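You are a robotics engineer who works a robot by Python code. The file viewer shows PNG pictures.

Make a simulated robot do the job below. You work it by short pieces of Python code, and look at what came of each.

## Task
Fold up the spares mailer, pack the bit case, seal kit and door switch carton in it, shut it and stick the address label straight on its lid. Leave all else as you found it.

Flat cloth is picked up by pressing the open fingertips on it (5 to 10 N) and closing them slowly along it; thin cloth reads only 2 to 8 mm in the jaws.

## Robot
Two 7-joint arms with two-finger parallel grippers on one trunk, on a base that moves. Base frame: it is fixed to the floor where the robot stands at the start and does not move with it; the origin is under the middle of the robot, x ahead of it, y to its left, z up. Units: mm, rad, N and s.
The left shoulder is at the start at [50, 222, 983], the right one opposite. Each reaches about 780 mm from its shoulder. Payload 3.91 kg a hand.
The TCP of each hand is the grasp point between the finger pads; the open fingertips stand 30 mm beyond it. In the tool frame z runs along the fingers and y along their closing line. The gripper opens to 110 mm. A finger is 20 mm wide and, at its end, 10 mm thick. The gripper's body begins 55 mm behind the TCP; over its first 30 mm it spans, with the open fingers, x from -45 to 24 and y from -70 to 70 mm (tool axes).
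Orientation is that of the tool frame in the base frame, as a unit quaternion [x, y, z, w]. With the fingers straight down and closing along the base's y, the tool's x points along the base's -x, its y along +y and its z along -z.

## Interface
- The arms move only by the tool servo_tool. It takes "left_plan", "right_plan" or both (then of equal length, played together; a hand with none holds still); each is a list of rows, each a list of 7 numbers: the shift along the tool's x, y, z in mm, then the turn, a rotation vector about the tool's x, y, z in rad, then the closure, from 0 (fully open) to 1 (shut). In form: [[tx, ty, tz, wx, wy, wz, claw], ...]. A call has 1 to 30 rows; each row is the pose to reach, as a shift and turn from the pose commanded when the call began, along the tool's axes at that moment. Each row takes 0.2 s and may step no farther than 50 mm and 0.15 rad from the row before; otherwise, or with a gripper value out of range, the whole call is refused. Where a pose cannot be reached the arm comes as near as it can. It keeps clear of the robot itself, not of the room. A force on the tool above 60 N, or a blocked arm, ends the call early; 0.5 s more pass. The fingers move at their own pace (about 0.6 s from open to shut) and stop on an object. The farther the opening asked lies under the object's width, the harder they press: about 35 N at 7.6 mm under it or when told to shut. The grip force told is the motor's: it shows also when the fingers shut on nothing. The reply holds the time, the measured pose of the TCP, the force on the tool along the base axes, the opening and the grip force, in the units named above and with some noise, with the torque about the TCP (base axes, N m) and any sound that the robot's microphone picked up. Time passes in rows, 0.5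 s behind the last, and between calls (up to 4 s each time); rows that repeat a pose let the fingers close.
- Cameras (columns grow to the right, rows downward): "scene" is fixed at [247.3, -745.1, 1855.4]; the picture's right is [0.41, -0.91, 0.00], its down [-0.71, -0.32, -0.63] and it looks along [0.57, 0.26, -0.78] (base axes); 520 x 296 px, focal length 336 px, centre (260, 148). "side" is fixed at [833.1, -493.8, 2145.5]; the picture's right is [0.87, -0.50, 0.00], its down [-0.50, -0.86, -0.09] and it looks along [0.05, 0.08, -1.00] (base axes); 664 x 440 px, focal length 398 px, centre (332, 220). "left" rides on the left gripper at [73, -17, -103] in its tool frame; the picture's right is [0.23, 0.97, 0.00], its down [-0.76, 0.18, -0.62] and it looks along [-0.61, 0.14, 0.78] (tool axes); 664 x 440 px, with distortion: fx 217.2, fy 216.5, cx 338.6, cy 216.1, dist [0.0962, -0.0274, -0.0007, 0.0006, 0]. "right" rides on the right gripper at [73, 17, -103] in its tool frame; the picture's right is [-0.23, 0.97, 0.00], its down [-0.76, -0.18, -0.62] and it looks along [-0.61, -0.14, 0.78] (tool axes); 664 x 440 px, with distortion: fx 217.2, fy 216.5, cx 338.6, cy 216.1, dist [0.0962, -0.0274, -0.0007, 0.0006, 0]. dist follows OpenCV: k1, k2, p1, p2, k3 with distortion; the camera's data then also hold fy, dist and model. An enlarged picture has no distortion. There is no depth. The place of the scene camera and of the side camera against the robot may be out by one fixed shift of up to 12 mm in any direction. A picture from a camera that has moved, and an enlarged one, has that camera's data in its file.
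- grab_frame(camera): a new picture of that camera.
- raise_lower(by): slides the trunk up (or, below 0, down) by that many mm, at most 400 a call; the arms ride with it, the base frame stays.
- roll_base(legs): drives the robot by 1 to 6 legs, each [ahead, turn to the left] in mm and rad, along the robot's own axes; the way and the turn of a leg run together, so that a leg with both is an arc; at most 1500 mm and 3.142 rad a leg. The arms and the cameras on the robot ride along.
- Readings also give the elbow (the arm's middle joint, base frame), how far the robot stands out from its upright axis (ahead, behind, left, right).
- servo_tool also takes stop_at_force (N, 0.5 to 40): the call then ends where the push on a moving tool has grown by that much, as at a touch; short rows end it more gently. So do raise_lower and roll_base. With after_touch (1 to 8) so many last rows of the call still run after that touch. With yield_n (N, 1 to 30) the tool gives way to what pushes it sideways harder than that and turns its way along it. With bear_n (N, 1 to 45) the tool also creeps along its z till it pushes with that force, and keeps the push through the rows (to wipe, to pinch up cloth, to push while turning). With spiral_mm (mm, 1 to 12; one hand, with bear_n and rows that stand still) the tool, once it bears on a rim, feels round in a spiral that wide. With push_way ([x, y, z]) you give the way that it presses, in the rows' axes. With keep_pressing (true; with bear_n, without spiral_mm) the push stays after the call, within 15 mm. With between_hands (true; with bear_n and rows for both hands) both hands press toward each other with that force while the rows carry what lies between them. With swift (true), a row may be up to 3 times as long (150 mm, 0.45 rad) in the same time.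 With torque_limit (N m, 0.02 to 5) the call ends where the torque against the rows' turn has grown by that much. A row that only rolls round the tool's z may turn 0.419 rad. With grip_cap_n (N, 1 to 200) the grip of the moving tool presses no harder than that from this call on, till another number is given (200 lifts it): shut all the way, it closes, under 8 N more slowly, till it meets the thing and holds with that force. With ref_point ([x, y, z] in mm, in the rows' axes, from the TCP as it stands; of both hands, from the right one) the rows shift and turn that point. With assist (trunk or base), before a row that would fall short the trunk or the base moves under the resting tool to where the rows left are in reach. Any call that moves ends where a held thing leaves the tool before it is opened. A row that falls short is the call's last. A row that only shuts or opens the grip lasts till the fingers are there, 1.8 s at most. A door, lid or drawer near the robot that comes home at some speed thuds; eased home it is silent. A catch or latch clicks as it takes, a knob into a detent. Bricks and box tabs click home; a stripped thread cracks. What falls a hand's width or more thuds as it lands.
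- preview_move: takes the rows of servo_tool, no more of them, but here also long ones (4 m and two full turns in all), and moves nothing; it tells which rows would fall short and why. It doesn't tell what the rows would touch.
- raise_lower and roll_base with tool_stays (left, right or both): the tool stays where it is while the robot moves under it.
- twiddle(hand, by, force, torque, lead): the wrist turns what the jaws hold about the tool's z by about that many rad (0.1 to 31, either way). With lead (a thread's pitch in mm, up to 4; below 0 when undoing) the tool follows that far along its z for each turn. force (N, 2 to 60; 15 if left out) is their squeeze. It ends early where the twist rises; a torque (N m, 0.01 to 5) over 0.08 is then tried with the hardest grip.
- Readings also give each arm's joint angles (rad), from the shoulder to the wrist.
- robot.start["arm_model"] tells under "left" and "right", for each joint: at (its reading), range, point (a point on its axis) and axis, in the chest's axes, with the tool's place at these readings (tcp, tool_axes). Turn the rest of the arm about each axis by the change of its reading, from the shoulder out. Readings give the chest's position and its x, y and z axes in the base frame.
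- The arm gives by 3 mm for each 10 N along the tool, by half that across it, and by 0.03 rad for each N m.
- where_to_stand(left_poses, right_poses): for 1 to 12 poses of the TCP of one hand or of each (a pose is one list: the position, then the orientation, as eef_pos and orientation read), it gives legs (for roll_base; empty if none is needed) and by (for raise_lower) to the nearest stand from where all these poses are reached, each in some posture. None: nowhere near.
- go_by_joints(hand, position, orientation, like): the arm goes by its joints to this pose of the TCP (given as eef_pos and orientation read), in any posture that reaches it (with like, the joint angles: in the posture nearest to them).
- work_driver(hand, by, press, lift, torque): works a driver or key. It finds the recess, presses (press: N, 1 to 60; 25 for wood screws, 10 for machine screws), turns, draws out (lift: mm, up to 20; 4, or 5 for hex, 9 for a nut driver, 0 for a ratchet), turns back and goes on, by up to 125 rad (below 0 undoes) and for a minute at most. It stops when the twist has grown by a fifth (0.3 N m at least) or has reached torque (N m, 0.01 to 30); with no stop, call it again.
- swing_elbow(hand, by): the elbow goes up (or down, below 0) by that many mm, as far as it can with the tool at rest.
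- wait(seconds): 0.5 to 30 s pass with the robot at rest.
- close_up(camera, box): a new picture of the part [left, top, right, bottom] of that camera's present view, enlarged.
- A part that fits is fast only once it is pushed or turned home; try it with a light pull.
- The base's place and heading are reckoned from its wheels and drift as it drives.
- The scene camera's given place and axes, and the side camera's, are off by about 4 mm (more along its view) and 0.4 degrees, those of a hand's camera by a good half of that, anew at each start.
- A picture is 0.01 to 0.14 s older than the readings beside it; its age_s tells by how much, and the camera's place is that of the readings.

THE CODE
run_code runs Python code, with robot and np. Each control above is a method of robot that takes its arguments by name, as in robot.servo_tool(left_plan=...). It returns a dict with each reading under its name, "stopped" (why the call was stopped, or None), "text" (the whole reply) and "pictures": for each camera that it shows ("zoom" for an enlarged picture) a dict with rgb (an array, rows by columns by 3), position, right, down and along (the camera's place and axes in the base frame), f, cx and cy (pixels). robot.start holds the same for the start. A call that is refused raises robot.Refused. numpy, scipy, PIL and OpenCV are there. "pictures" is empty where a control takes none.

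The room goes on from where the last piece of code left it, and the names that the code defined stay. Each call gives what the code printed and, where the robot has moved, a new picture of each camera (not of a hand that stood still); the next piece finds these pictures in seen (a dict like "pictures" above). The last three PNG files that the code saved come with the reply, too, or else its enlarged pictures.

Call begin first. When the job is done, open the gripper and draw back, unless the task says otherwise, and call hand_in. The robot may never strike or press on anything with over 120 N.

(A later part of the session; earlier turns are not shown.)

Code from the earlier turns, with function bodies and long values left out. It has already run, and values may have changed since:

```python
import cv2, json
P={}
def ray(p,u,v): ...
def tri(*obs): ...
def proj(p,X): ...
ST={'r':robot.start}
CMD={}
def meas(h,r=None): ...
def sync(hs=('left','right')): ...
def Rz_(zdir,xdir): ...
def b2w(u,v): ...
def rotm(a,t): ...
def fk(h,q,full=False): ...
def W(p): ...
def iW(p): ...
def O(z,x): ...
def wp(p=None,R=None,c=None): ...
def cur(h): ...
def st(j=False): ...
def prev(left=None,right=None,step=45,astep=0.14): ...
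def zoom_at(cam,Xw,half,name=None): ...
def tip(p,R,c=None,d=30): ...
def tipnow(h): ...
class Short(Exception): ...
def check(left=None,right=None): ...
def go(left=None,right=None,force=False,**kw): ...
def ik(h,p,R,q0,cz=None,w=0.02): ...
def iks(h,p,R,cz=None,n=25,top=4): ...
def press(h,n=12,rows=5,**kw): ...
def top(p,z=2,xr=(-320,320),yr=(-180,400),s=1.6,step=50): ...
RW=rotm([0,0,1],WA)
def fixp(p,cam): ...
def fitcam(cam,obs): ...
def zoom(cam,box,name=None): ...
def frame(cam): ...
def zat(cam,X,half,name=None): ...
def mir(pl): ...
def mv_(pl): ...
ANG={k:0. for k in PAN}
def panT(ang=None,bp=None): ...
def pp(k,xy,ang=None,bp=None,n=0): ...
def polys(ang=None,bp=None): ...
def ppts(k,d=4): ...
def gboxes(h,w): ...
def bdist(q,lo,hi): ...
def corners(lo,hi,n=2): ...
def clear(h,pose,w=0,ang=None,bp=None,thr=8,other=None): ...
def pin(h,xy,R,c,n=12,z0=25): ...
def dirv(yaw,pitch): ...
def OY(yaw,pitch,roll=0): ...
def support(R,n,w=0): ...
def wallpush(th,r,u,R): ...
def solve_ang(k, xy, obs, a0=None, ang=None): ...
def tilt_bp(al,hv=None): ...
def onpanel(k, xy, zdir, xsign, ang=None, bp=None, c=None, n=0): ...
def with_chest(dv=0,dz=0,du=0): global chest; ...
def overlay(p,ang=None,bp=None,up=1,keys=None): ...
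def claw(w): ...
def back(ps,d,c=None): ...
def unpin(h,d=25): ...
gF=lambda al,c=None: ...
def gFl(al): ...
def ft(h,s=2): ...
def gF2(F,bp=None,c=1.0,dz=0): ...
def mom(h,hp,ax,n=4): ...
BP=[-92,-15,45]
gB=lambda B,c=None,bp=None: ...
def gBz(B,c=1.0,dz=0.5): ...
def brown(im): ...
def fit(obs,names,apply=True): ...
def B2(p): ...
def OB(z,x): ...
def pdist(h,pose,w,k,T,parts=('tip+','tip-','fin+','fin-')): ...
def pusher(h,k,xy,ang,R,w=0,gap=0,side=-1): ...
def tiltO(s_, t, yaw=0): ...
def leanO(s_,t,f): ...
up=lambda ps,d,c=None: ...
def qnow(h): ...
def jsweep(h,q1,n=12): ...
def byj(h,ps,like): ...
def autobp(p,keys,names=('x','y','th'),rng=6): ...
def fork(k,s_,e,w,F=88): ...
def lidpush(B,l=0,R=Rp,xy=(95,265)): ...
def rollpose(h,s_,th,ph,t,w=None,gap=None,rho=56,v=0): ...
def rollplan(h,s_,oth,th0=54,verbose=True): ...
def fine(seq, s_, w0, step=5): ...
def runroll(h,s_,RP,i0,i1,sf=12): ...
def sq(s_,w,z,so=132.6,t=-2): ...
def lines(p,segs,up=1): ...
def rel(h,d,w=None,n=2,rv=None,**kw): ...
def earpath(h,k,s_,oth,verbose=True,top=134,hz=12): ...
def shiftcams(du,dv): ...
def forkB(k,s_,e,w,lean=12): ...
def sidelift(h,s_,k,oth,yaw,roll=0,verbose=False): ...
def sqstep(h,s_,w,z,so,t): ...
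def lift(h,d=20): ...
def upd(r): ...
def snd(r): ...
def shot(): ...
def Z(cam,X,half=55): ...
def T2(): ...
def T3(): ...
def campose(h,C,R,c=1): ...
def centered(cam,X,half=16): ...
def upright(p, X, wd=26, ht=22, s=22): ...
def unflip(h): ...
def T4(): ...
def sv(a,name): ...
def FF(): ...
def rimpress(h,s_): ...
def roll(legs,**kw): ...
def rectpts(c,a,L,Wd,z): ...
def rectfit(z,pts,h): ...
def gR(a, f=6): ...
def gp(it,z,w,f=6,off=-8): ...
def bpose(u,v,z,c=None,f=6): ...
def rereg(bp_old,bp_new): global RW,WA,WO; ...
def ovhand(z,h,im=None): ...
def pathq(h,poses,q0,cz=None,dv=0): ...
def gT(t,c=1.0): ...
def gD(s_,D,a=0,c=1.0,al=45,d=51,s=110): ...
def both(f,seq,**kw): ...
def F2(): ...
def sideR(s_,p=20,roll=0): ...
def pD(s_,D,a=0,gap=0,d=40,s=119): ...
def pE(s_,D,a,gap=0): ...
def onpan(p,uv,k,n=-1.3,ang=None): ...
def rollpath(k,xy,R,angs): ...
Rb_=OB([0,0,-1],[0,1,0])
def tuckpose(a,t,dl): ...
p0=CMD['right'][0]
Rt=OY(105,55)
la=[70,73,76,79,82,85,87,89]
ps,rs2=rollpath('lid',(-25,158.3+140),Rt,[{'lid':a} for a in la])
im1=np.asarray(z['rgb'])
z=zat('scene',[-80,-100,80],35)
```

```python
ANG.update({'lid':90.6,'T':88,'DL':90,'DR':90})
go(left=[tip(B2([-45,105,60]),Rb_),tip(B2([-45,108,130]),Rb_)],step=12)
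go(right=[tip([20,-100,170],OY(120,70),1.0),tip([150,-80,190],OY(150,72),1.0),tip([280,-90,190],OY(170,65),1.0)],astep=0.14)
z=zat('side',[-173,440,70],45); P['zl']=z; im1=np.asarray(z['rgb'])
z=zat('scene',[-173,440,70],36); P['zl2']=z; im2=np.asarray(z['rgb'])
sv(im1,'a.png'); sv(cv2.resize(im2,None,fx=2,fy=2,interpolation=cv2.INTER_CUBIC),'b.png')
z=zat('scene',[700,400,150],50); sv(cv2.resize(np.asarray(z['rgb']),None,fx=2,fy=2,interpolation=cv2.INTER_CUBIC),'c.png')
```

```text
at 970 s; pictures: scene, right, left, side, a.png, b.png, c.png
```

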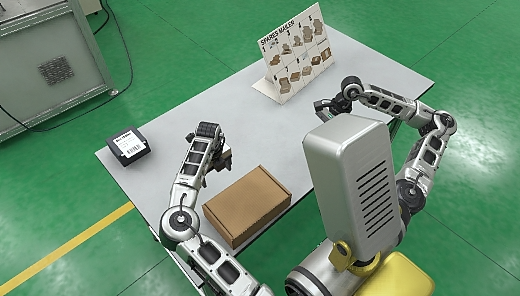

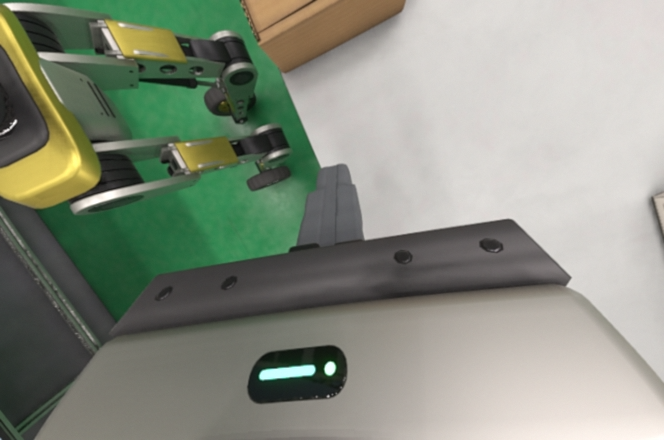

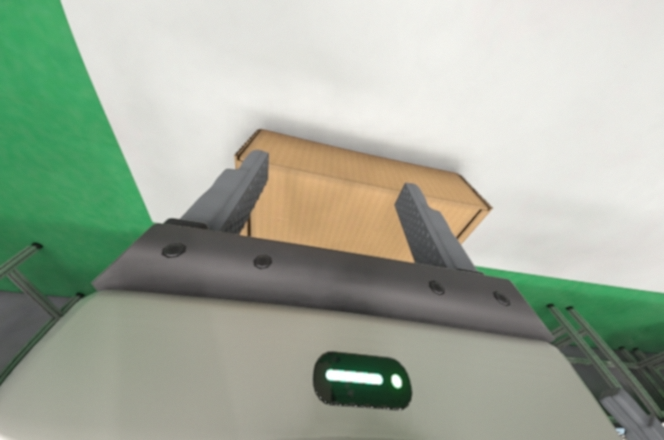

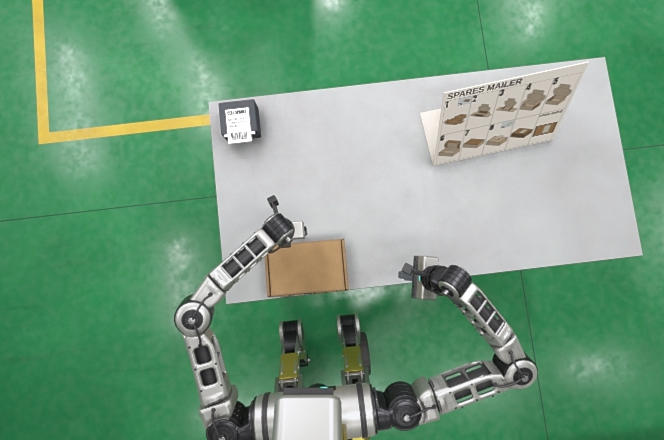

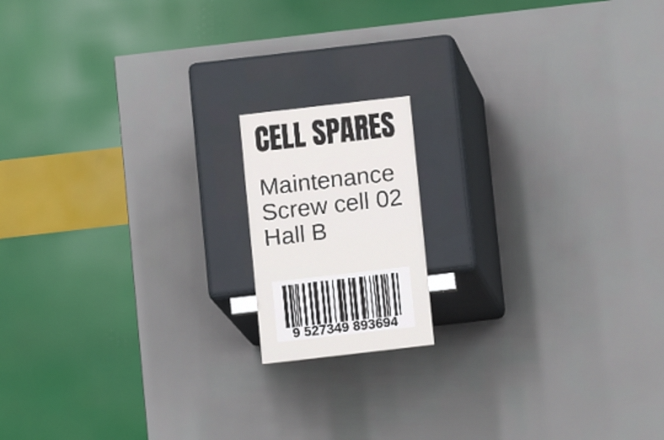

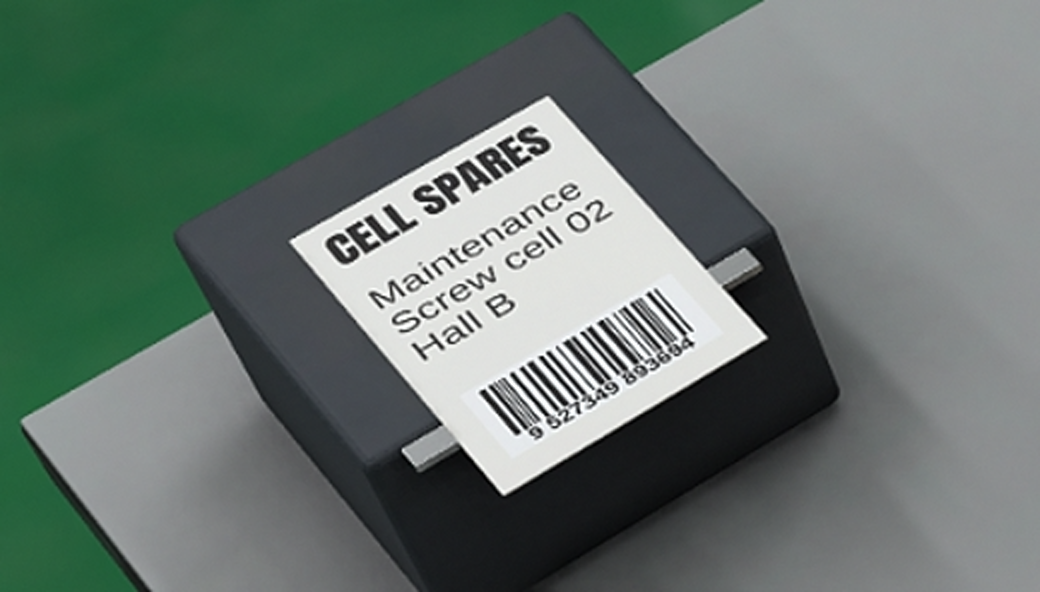

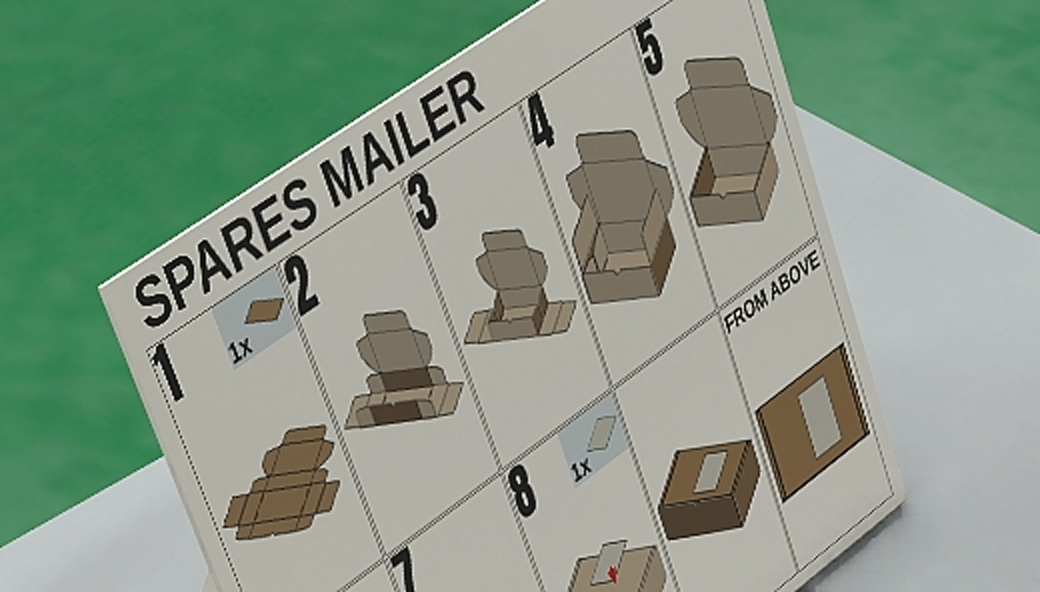

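```python
za,zb=P['zl'],P['zl2']; h2=lambda p:((p[0]+.5)/2-.5,(p[1]+.5)/2-.5)
LB=[]
for a,b in zip([(239,115),(410,96),(434,345),(262,364),(231,314),(456,289),(230,298),(455,273),(189,66),(452,36),(504,316)],[(289,240),(548,96),(768,338),(504,496),(416,468),(762,266),(401,447),(746,248),(174,236),(570,12),(840,395)]):
    X,e=tri((za,*a),(zb,*h2(b))); print(iW(X),e); LB.append(iW(X))
print(ST['r']['stands out'],ST['r']['trunk travel left (down, up)'])
```

```text
[-210.1  490.1   77.6] [1.3, 1.3]
[-133.7  491.2   77.1] [1.4, 1.4]
[-132.1  376.4   77.1] [0.9, 0.9]
[-208.6  375.9   76.6] [0.8, 0.8]
[-220.9  400.4   75.1] [0.8, 0.8]
[-120.5  401.4   74.9] [0.7, 0.7]
[-220.5  407.3   76.9] [1.1, 1.1]
[-120.5  408.6   75.8] [1.1, 1.1]
[-231.8  517.1   72.6] [1.2, 1.2]
[-113.3  518.2   74.2] [1.5, 1.5]
[-111.7  410.7    3.3] [1.2, 1.2]
[626.0, 293.0, 330.0, 574.0] [-328.0, 154.0]
at 970 s; pictures: none, as the robot has not moved
```

```python
LC=np.array([-170.4,376.1,77.0]); LA=90.6
def Rlab(yaw,pit,side=-1):
    z=dirv(yaw,pit); x=side*np.array([np.sin(np.radians(yaw)),-np.cos(np.radians(yaw)),0]); return O(z,x)
gl=tip(LC+[0,19,0],Rlab(LA,0),claw(30))
for side in (-1,1):
  for dv,cz in ((45,286),(45,200),(65,250)):
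    g=tip(LC+[0,19,0],Rlab(LA,0,side)); print('pick',side,dv,cz); iks('left',g[0]-RW@np.array([0,dv,0]),g[1],cz,top=3)
  for dv,cz in ((-170,250),(-120,250)):
    g=tip([5,-88,97],Rlab(89,12,side)); print('place',side,dv,cz); iks('left',g[0]-RW@np.array([0,dv,0]),g[1],cz,top=3)
print(qnow('left'))
```

```text
pick -1 45 286
  none
pick -1 45 200
  margin 0.66 [1.41, 0.26, -1.74, 0.71, -0.41, -0.53, 0.53] elbow [-273.  -129.2  148.7]
  margin 0.32 [1.0, -0.09, -0.03, 0.71, -0.57, -0.17, -1.03] elbow [-190.3 -157.1   55.9]
  margin 0.27 [1.0, -0.13, 0.08, 0.71, -0.45, -0.15, -1.27] elbow [-180.4 -157.7   56.7]
pick -1 65 250
  margin 0.69 [1.28, 0.29, -1.64, 0.78, -0.58, -0.59, 0.57] elbow [-283.3 -139.7  164.9]
  margin 0.57 [0.97, 0.17, -0.72, 0.78, -0.93, -0.35, 0.02] elbow [-252.6 -165.5   94.4]
  margin 0.34 [1.49, 0.22, -2.23, 0.78, -0.32, -0.69, 0.9] elbow [-265.2 -125.6  212.7]
place -1 -170 250
  margin 0.42 [0.48, 0.02, -0.84, 1.9, -0.61, -1.26, -0.75] elbow [-205.9 -266.9   -7.6]
  margin 0.21 [1.98, -0.03, -2.35, 1.9, 0.43, -1.45, 0.84] elbow [-193.9 -138.9  355.5]
  margin 0.17 [0.26, -0.23, -0.61, 1.9, 2.41, 1.05, 2.1] elbow [-135.2 -326.4  -23. ]
place -1 -120 250
  margin 0.39 [0.34, -0.01, -0.87, 2.06, -0.72, -1.31, -0.82] elbow [-197.8 -306.3  -26.5]
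  margin 0.23 [0.17, -0.17, -0.73, 2.06, 2.35, 1.14, 2.13] elbow [-150.3 -353.6  -34.4]
  margin 0.18 [2.08, -0.14, -2.39, 2.06, 0.54, -1.55, 1.01] elbow [-160.7 -154.1  380. ]
pick 1 45 286
  none
pick 1 45 200
  margin 0.54 [1.49, 0.23, -1.99, 0.71, -0.32, -0.56, -2.46] elbow [-267.4 -125.3  168.1]
  margin 0.42 [1.02, 0.02, -0.33, 0.71, 2.42, 0.24, -0.57] elbow [-216.7 -154.    59.4]
  margin 0.41 [1.11, 0.17, -0.83, 0.71, 2.45, 0.36, -0.09] elbow [-252.7 -146.    81.7]
pick 1 65 250
  margin 0.60 [1.01, 0.2, -0.86, 0.78, 2.26, 0.39, 0.11] elbow [-261.9 -161.8  103.3]
  margin 0.59 [1.38, 0.27, -1.92, 0.78, -0.46, -0.64, -2.41] elbow [-278.3 -132.2  188.9]
  margin 0.34 [0.87, -0.06, -0.09, 0.78, 2.24, 0.14, -0.64] elbow [-196.2 -177.3   73.5]
place 1 -170 250
  margin 0.34 [0.46, 0.0, -0.82, 1.9, 2.52, 1.25, -0.77] elbow [-201.  -271.5  -10. ]
  margin 0.29 [0.56, 0.08, -0.92, 1.9, 2.58, 1.32, -0.66] elbow [-224.5 -248.2    4.3]
  margin 0.28 [0.79, 0.22, -1.15, 1.9, -0.43, -1.45, 2.72] elbow [-262.4 -203.1   47.8]
place 1 -120 250
  margin 0.38 [0.32, -0.02, -0.85, 2.06, 2.41, 1.29, -0.84] elbow [-193.3 -311.1  -28.1]
  margin 0.38 [0.46, 0.09, -0.97, 2.06, 2.49, 1.41, -0.69] elbow [-224.9 -274.5  -11.8]
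  margin 0.34 [0.68, 0.21, -1.16, 2.06, -0.53, -1.56, 2.66] elbow [-259.3 -225.6   25.7]
[ 1.8  0.2 -1.7  1.2 -1.3  1.5  0.9]
at 970 s; pictures: none, as the robot has not moved
```

```python
go(left=[tip([-60,70,200],Rb_,claw(30)),tip([-260,40,230],OB([0.1,0.25,-1],[0,1,0]),claw(30))]); print(qnow('left'))
tg=tip([-230,170,230],Rlab(90,5),claw(30))
q1,e,el,wr=ik('left',tg[0],tg[1],[1.6,0.5,-1.8,1.6,-0.2,-0.9,0.4]); print(q1.round(2),e,el); jsweep('left',q1,8)
```

```text
[ 2.   0.9 -1.7  1.6 -1.4  1.6  0.7]
[ 1.7  0.9 -1.9  1.9 -0.  -0.9  0.2] 3.611554123087687e-07 [-445.1 -232.1  309.4]
   [-259.1   38.8  229.3] wrist [-282.6  -13.4  441.7] elb [-440.6 -243.3  366.7]
   [-178.    54.9  226.4] wrist [-273.7  -11.7  413. ] elb [-441.2 -240.5  358.7]
   [-114.2   67.9  245.7] wrist [-265.2  -12.2  384.3] elb [-441.8 -238.2  350.6]
   [-79.5  86.9 275.7] wrist [-257.2  -15.2  355.8] elb [-442.5 -236.2  342.4]
   [-78.4 115.  300.2] wrist [-249.6  -20.4  327.9] elb [-443.1 -234.6  334.2]
   [-108.9  146.9  304.1] wrist [-242.6  -27.8  300.6] elb [-443.8 -233.4  325.9]
   [-163.1  170.   279.6] wrist [-236.1  -37.4  274.3] elb [-444.5 -232.6  317.7]
   [-230.  170.  230.] wrist [-230.   -49.1  249.2] elb [-445.1 -232.1  309.4]
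at 972 s; pictures: scene, left, side
```

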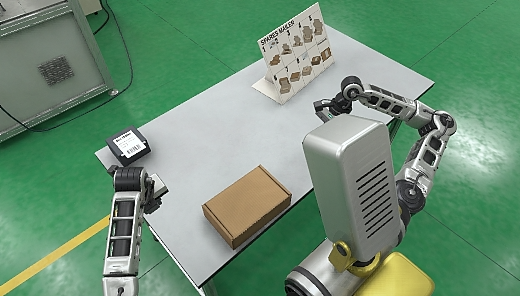

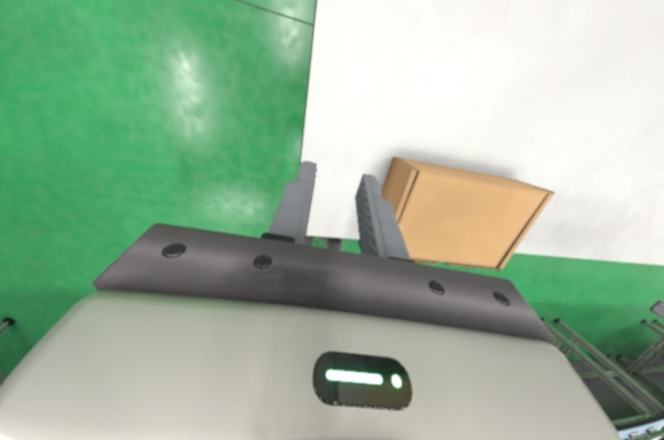

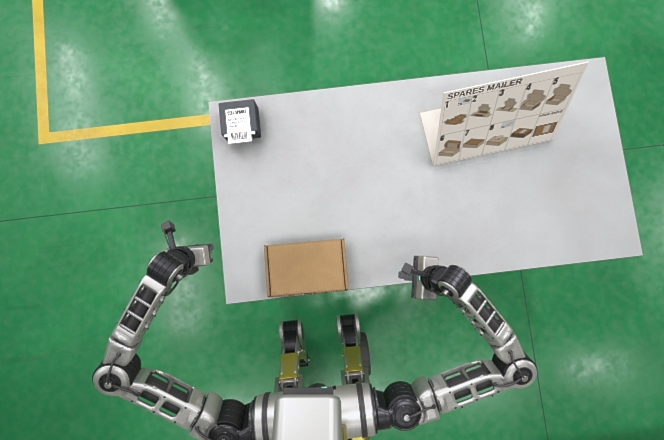

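```python
byj('left',tg,q1); print(qnow('left'))
roll([[64,0]])
r=upd(robot.raise_lower(by=-45)); sync(); st(True)
gl=tip(LC+[0,19,0.5],Rlab(LA,0),claw(30))
print(check(left=[up(back(gl,90),30),back(gl,60),gl]))
go(left=[up(back(gl,90),30),back(gl,55)],step=20); st(True)
z=zat('left',LC+[0,10,0],90); P['zl']=z; sv(z['rgb'],'a.png')
z=zat('side',[-173,390,70],45); P['zs']=z; sv(ovhand(z,'left'),'b.png')
```

```text
None
[ 1.8  0.9 -1.9  1.9 -0.  -0.9  0.2]
None [595.6, -788.8, 1.138] chest [   7.3 -401.8  285.4] hd 90.43276690548615
left tcp [-230.8  202.   187.9] z [0.0, 1.0, -0.08] x [-1.0, 0.0, -0.0] F [-0.3  0.5 -0.1] w 29.7 gf 0.1 elb [-446.9 -167.   270.7] ('q', [1.763, 0.942, -1.939, 1.916, -0.037, -0.937, 0.234])
right tcp [292.1 -31.3 171.1] z [-0.41, 0.07, -0.91] x [-0.89, 0.16, 0.42] F [ 0.2  0.1 -0.9] w 0.0 gf 15.1 elb [ 515.8 -276.5  260.6] ('q', [1.782, 1.393, -1.449, 1.997, -1.103, 1.532, -0.717])
t 978.6 stopped None chest [   9.2 -401.8  242.3]
(True, 'every row is in reach')
left tcp [-170.1  310.9   78.4] z [-0.01, 1.0, -0.0] x [-1.0, -0.01, -0.0] F [ 0.3 -0.1  0. ] w 29.7 gf 0.1 elb [-337.5  -85.6  195.3] ('q', [1.421, 0.471, -1.895, 1.216, -0.387, -0.85, 0.565])
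right tcp [292.2 -31.4 170.8] z [-0.41, 0.07, -0.91] x [-0.89, 0.16, 0.42] F [ 0.4  0.4 -0.2] w 0.0 gf 14.7 elb [ 516.8 -275.7  258.3] ('q', [1.782, 1.393, -1.449, 1.997, -1.103, 1.532, -0.717])
t 981.1 stopped None chest [   9.2 -401.8  241.8]
at 981 s; pictures: scene, right, left, side, a.png, b.png
```

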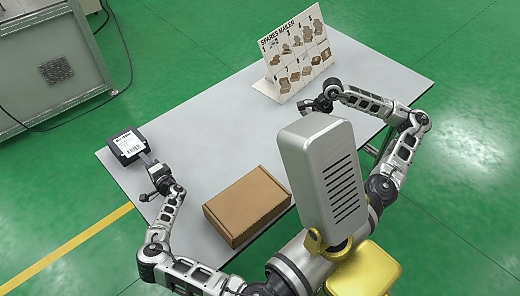

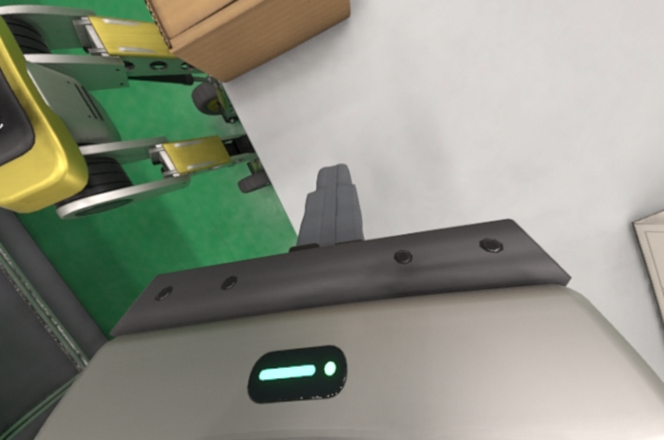

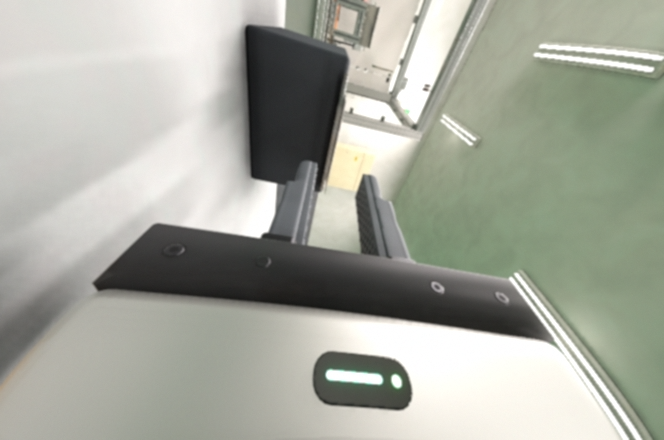

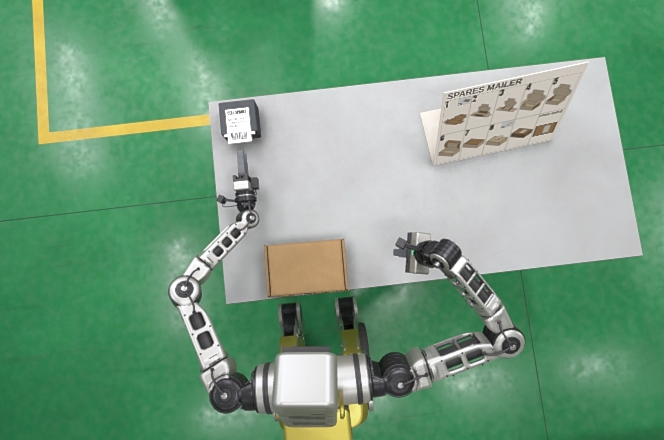

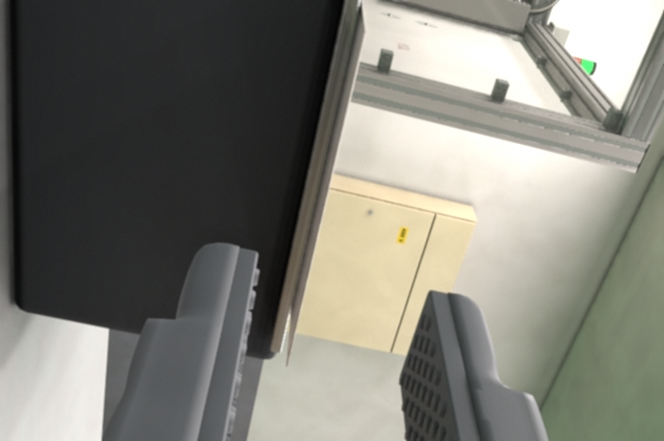

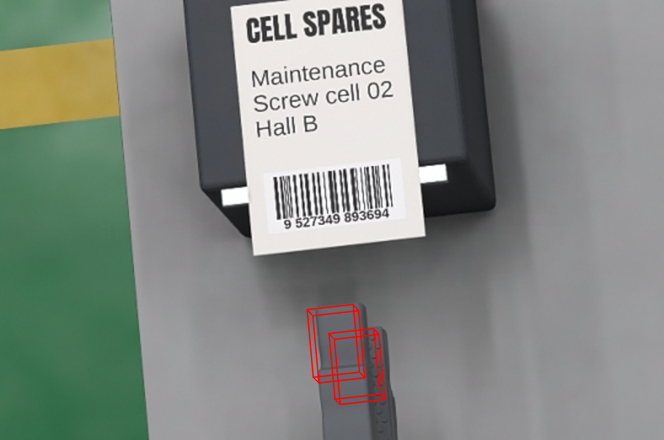

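```python
z=P['zl']
for uv in ((288,366),(364,32)):
    o,d=ray(z,*uv); o=iW(o); d=RW.T@d
    for vv in (374,376,378): print(uv,o+d*(vv-o[1])/d[1])
# where the pads' inner tip corners appear, against the model
p,R=meas('left')
for y in (-14.85,14.85): print([np.round(proj(z,p+R@np.array([x,y,30]))[0]) for x in (-10,10)])
for uv in ((258,252),(430,292)):
    o,d=ray(z,*uv); o=R.T@(o-p); d=R.T@d; print(o+d*(30-o[2])/d[2])
```

```text
(288, 366) [-136.1  374.    74.1]
(288, 366) [-134.8  376.    74.2]
(288, 366) [-133.5  378.    74.4]
(364, 32) [-211.2  374.    73.9]
(364, 32) [-210.8  376.    74. ]
(364, 32) [-210.5  378.    74.2]
[array([250., 343.]), array([268., 247.])]
[array([400., 373.]), array([430., 282.])]
[  8.6 -16.4  30. ]
[ 8.  15.4 30. ]
at 981 s; pictures: none, as the robot has not moved
```

```python
LC=np.array([-173.2,376.0,74.5])
gl=tip(LC+[0,19,0],Rlab(LA,0),claw(16))
go(left=[back(gl,35)]); go(left=[gl],step=5,stop_at_force=3); upd(robot.wait(seconds=0.5)); print(tipnow('left')); st()
z=zat('left',LC+[0,10,0],90); P['zl']=z; a=np.asarray(z['rgb'])[:440]
z=zat('side',[-173,410,70],45); P['zs']=z; sv(np.concatenate([a,np.asarray(z['rgb'])],1),'b.png')
```

```text
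[-171.9  395.8   74.4]
left tcp [-171.6  365.8   74.4] z [-0.01, 1.0, -0.0] x [-1.0, -0.01, -0.0] F [-0.4 -0.6  0.9] w 15.7 gf 0.0 elb [-281.7  -70.1  175.8] 
right tcp [292.2 -31.4 170.8] z [-0.41, 0.07, -0.91] x [-0.89, 0.16, 0.42] F [ 0.8 -0.1  1.2] w 0.0 gf 14.5 elb [ 516.8 -275.7  258.3] 
t 984.4 stopped None chest [   9.2 -401.8  241.8]
at 984 s; pictures: scene, left, side, b.png
```

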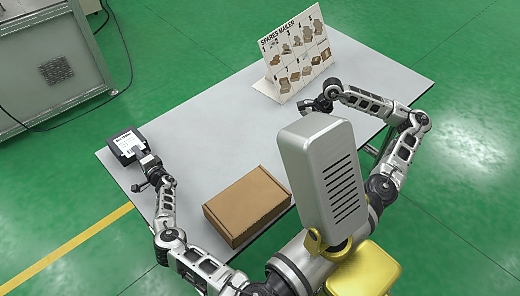

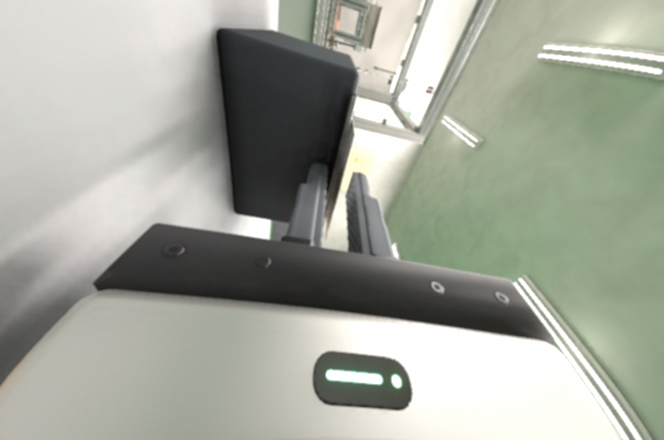

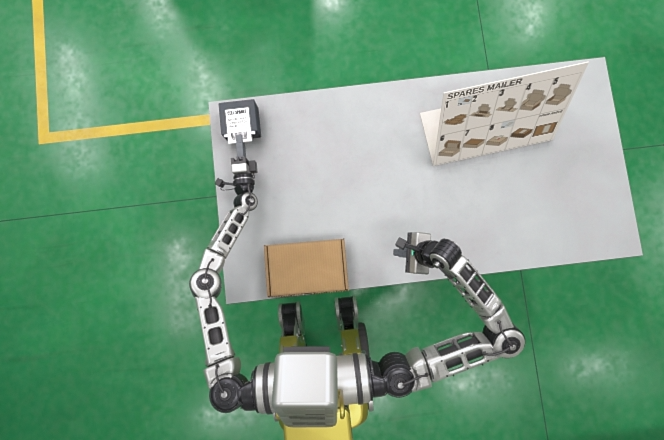

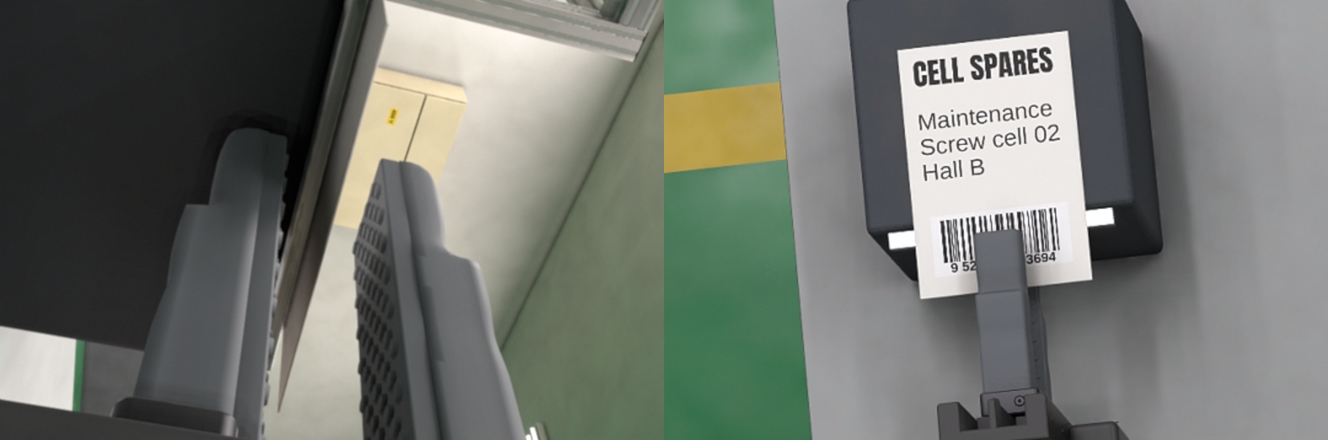

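```python
z=P['zl']; p,R=meas('left'); ys=[]
for uv in ((279,411),(387,22)):
    o,d=ray(z,*uv); o=R.T@(o-p); d=R.T@d; x=o+d*(10.2-o[2])/d[2]; print(x); ys.append(x[1])
for uv in ((286,138),(383,160)):
    o,d=ray(z,*uv); o=R.T@(o-p); d=R.T@d; print(o+d*(30-o[2])/d[2])
dz=np.mean(ys)+0.5+0.3; print('dz',dz)
if abs(dz)>0.5: rel('left',[0,0,dz])
go(left=[(None,None,claw(8)),(None,None,claw(3)),(None,None,1.0),(None,None,1.0),(None,None,1.0)],grip_cap_n=25); F2()
p0=CMD['left'][0]
r=go(left=[(p0+RW@np.array([0,-10,1.0]),None,None)],step=1.5,stop_at_force=6); F2()
z=zat('side',[-173,410,70],45); a=np.asarray(z['rgb']); z=zat('scene',[-173,420,70],36); b=cv2.resize(np.asarray(z['rgb']),(773,440)); sv(np.concatenate([a,b],1),'b.png')
```

```text
[-37.3  -1.5  10.2]
[39.  -1.1 10.2]
[  9.6 -10.2  30. ]
[ 9.3  7.6 30. ]
dz -0.5102142928330735
left tip [-171.8  395.    73.5] F [-0.1  0.2 -0.1] w 15.7 gf 0.1
   left tip [-173.1  395.8   74.3] F [0.  0.  1.8] M [0.1 0.  0. ] w 0.0 q [ 1.4  0.3 -1.9  0.8 -0.5 -0.6  0.7]
   right tip [279.9 -29.3 143.6] F [-1.  -0.7 -0.8] M [-0.  -0.1 -0. ] w 0.0 q [ 1.8  1.4 -1.4  2.  -1.1  1.5 -0.7]
! left off by 10.8 0.003 stopped stopped in row 3 (left hand): the force on the tool changed by as much as was asked; the commanded pose now lies on the row's line, as far along as the tool got
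   left tip [-173.1  395.8   74.4] F [0.5 1.6 0.9] M [ 0.1  0.  -0. ] w 0.0 q [ 1.4  0.3 -1.8  0.8 -0.5 -0.6  0.7]
   right tip [279.8 -29.3 143.5] F [-0.5  0.6  0.6] M [ 0.  0. -0.] w 0.0 q [ 1.8  1.4 -1.4  2.  -1.1  1.5 -0.7]
at 989 s; pictures: scene, left, side, b.png
```

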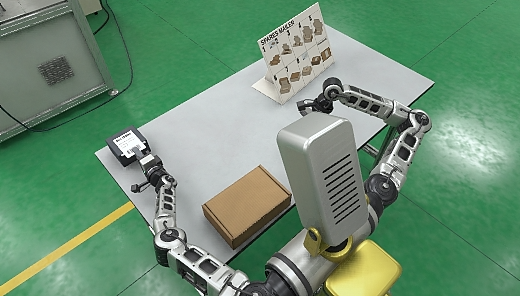

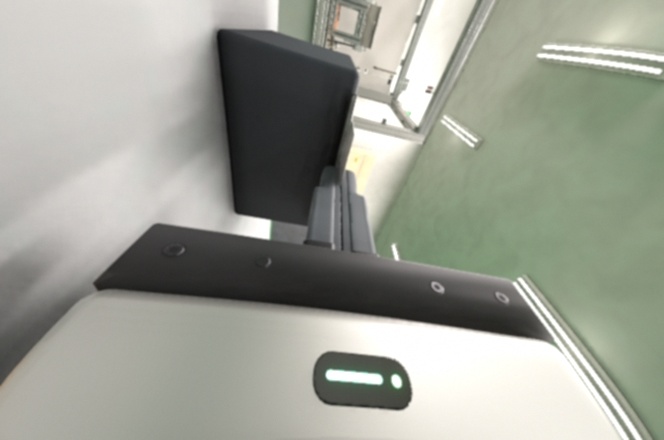

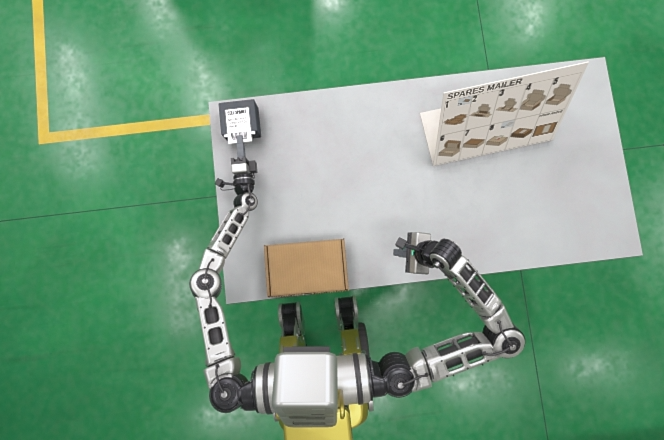

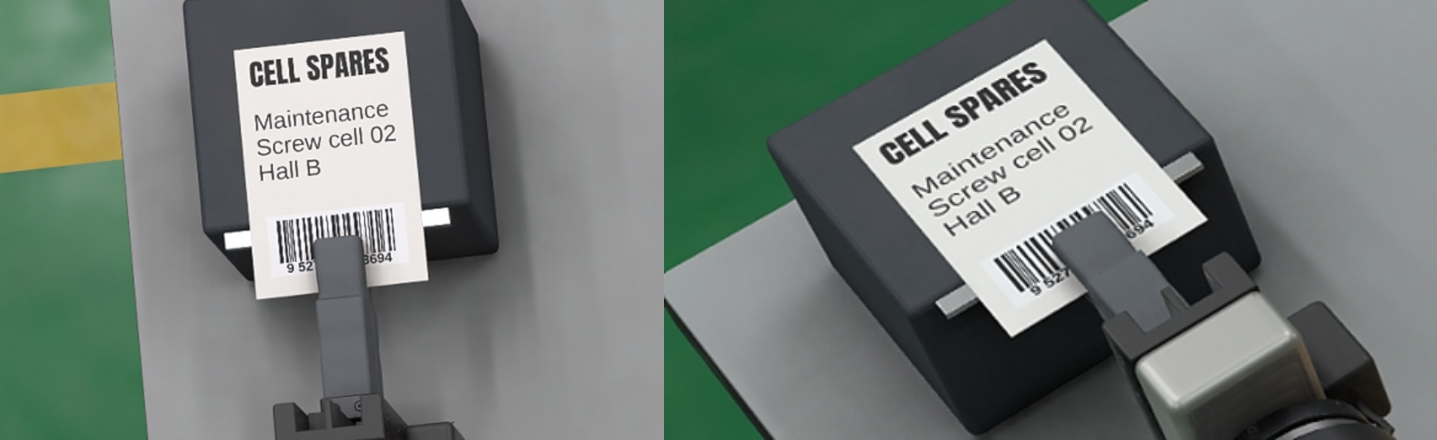

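```python
sync(['left']); pL0,RL0=CMD['left']; piv=W([-174.4,491,74.5]); ax=RW@np.array([np.cos(np.radians(0.6)),np.sin(np.radians(0.6)),0])
def peel(a):
    Rr=rotm(ax,-np.radians(a)); return (piv+Rr@(pL0-piv),Rr@RL0,1.0)
for a in (1,2,3,4,5):
    r=go(left=[peel(a)]*2); f=RW.T@np.array(r['left_contact_force']); print(a,tipnow('left'),f,RW.T@np.array(r['left_wrist_torque']))
    if np.linalg.norm(f)>6: break
z=zat('side',[-173,410,70],45); a=np.asarray(z['rgb']); z=zat('scene',[-173,420,70],36); b=cv2.resize(np.asarray(z['rgb']),(773,440)); sv(np.concatenate([a,b],1),'b.png')
sv(zat('left',LC+[0,40,5],70)['rgb'],'a.png')
```

```text
1 [-172.1  394.8   74.9] [ 0.9 -1.4  0.1] [0.2 0.  0. ]
2 [-172.7  395.4   77.7] [ 0.7 -0.6 -0.4] [ 0. -0.  0.]
3 [-173.4  394.8   77.9] [-0.3 -0.6 -0.6] [ 0.1  0.  -0. ]
4 [-172.8  395.2   81.5] [-0.4  0.2  0.2] [0. 0. 0.]
5 [-172.2  396.7   81.6] [ 0.1 -0.  -0.2] [-0.  0.  0.]
at 992 s; pictures: scene, left, side, b.png, a.png
```

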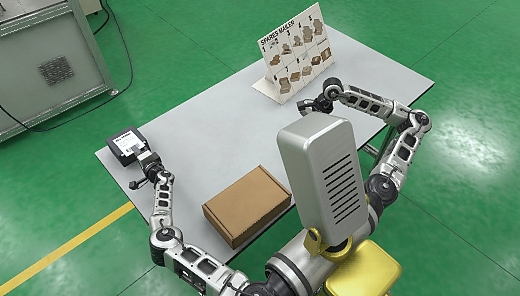

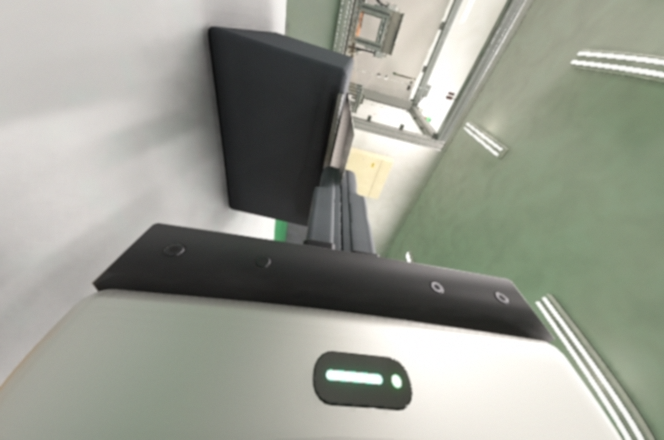

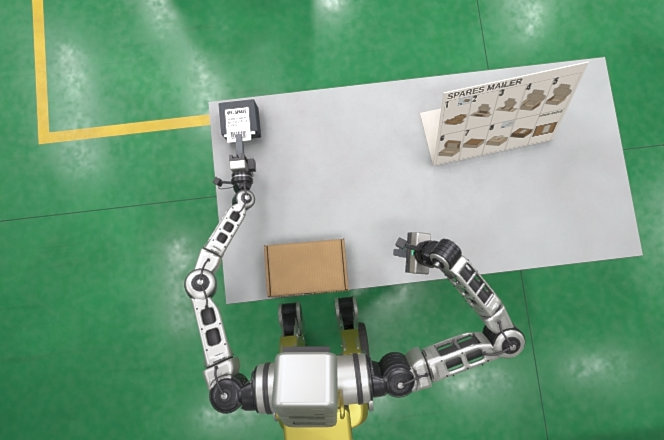

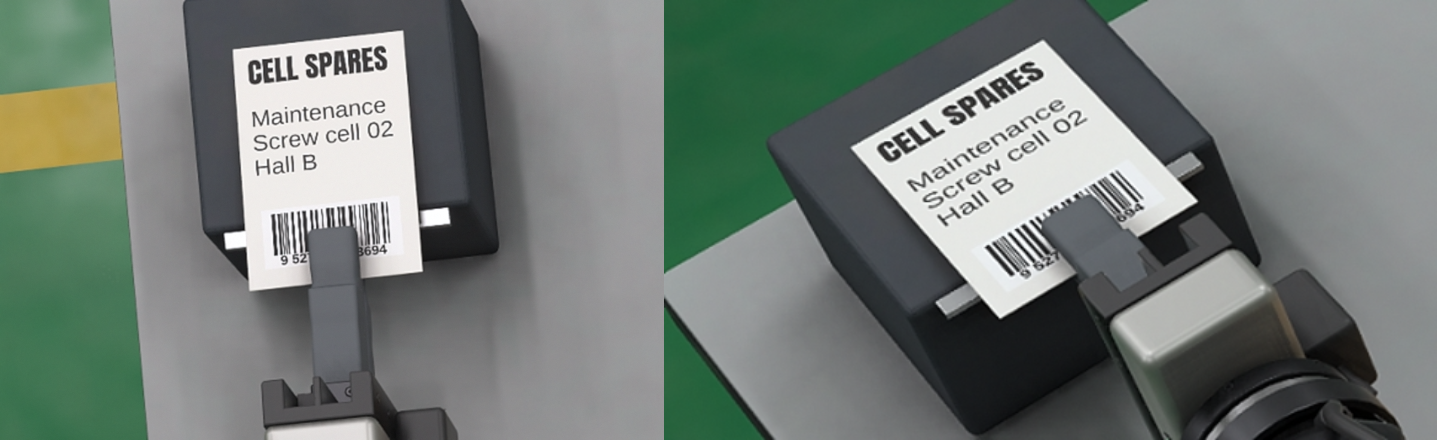

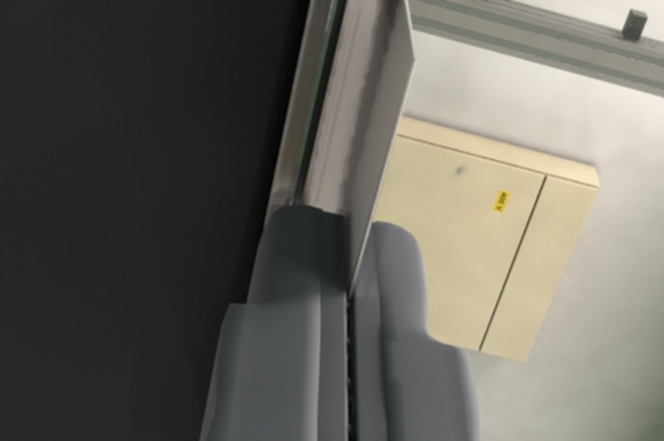

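```python
for a in (7,9,12):
    r=go(left=[peel(a)]*2); f=RW.T@np.array(r['left_contact_force']); print(a,tipnow('left'),f)
    assert np.linalg.norm(f)<5
r=go(left=[up(peel(12),18)],step=2,stop_at_force=4); F2()
z=zat('side',[-173,430,90],45); a=np.asarray(z['rgb']); z=zat('scene',[-173,430,90],36); b=cv2.resize(np.asarray(z['rgb']),(773,440)); sv(np.concatenate([a,b],1),'b.png')
sv(zat('left',tipnow('left')+[0,40,-8],80)['rgb'],'a.png')
```

```text
7 [-172.6  397.8   84.7] [ 0.4 -0.8  0.3]
9 [-172.9  395.8   89. ] [ 0.1  0.8 -0.2]
12 [-172.9  400.    93.7] [ 0.5  0.  -0.7]
   left tip [-173.5  398.6  110.9] F [-0.5  0.1 -0.2] M [0. 0. 0.] w 0.0 q [ 1.6  0.3 -1.9  0.9  0.2 -0.5  0.2]
   right tip [279.8 -29.3 143.6] F [-0.1 -0.2  0.2] M [-0. -0.  0.] w 0.0 q [ 1.8  1.4 -1.4  2.  -1.1  1.5 -0.7]
at 996 s; pictures: scene, left, side, b.png, a.png
```

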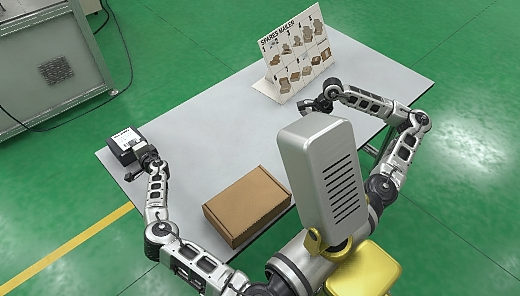

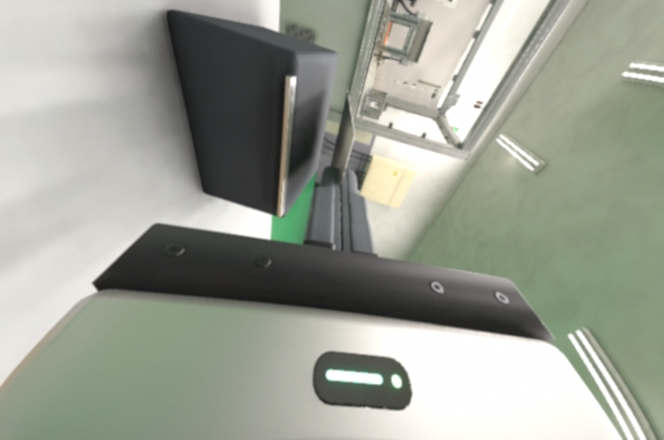

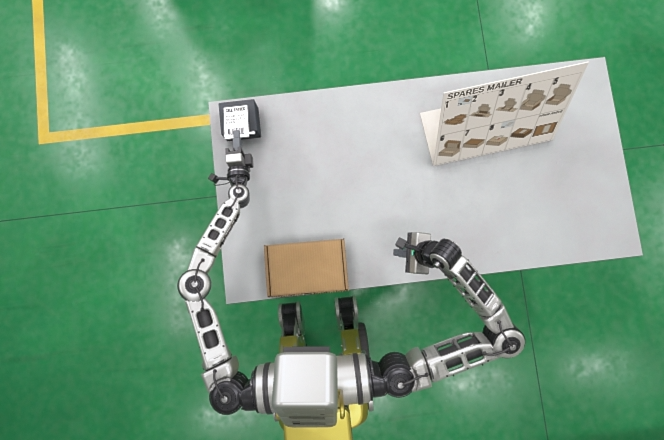

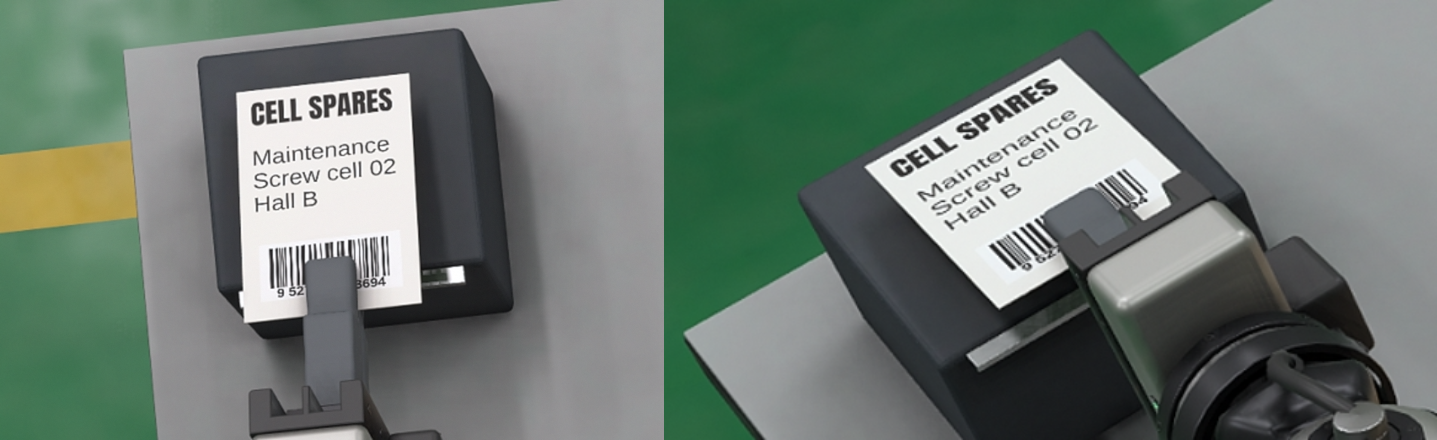

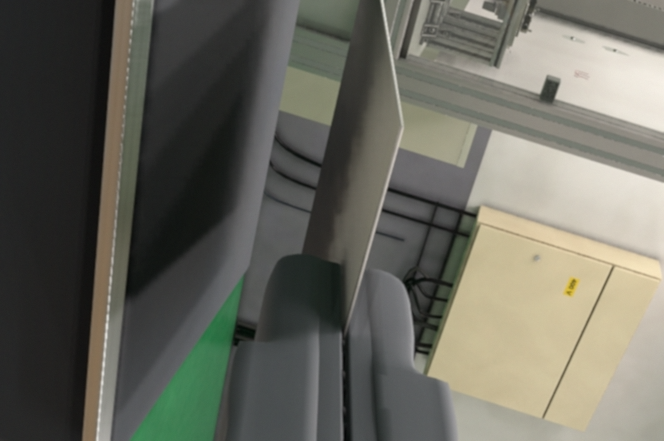

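```python
RLb=Rlab(LA,12)
go(left=[tip([-175,380,150],RLb),tip([-200,230,190],RLb)],step=20)
roll([[-210,0]]); st(True)
hov=tip(B2([0,-38,145]),Rlab(LA+BP[2]-0.6,12))
print(check(left=[tip([-120,-30,185],RLb),hov,up(hov,-48)]))
```

```text
None [507.2, -974.9, 1.131] chest [   8.3 -607.2  241. ] hd 90.17903432126413
left tcp [-197.2   -2.8  196.4] z [-0.0, 0.98, -0.21] x [-1.0, -0.0, -0.0] F [ 0.2  0.7 -0.2] w 0.0 gf 32.8 elb [-423.2 -354.5  299. ] ('q', [1.885, 0.84, -1.983, 1.916, 0.244, -0.99, 0.141])
right tcp [ 294.6 -237.3  171.6] z [-0.41, 0.08, -0.91] x [-0.89, 0.16, 0.42] F [ 0.1 -0.2  0.7] w 0.0 gf 15.1 elb [ 520.2 -487.6  257.3] ('q', [1.787, 1.393, -1.45, 1.997, -1.101, 1.534, -0.717])
t 1000.6 stopped None chest [   8.3 -607.2  241. ]
(True, 'every row is in reach')
at 1001 s; pictures: scene, right, left, side
```

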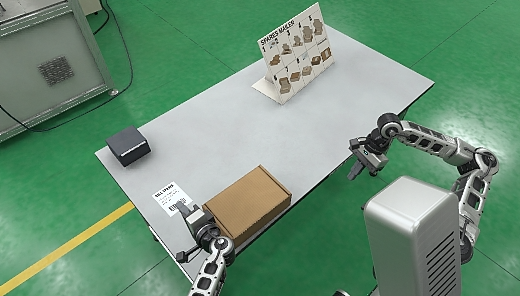

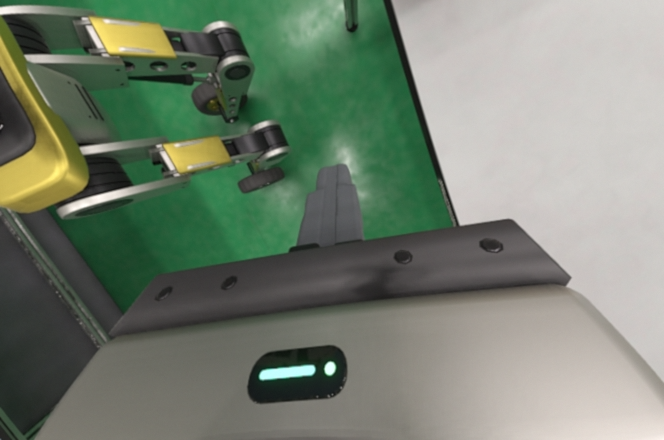

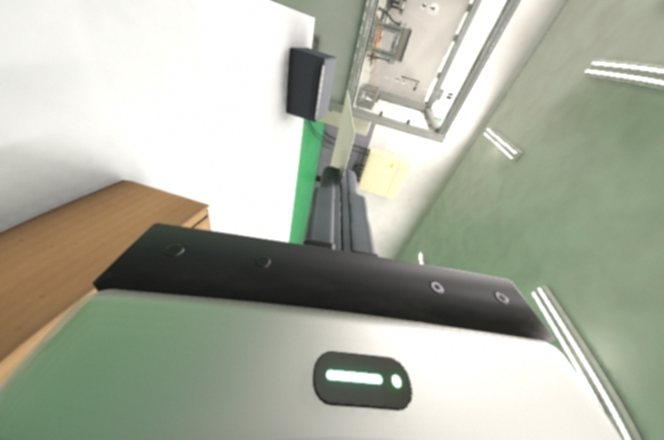

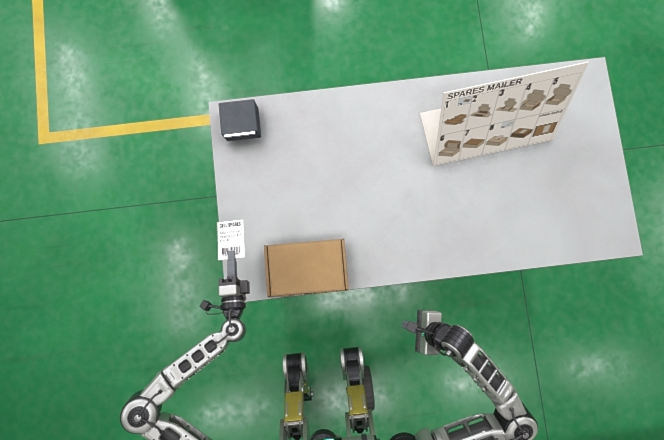

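```python
go(left=[tip([-120,-30,185],RLb),hov],step=20)
go(left=[up(hov,-25)],step=8,stop_at_force=2); F2()
za=zat('side',[5,-48,85],52); zb=zat('scene',[5,-48,85],58); P['za']=za; P['zb']=zb
sv(cv2.resize(np.asarray(za['rgb']),None,fx=2,fy=2,interpolation=cv2.INTER_CUBIC),'a.png'); sv(cv2.resize(np.asarray(zb['rgb']),None,fx=2,fy=2,interpolation=cv2.INTER_CUBIC),'b.png')
```

```text
left tip [  3.6 -86.1 117.9] F [-0.3  0.6 -1.1] M [ 0. -0. -0.] w 0.0 q [ 1.7  0.2 -1.9  2.   0.2 -1.7  0.4]
   right tip [ 280.9 -235.9  143.5] F [-0.1 -0.7  0.3] M [-0. -0.  0.] w 0.0 q [ 1.8  1.4 -1.5  2.  -1.1  1.5 -0.7]
at 1005 s; pictures: scene, left, side, a.png, b.png
```

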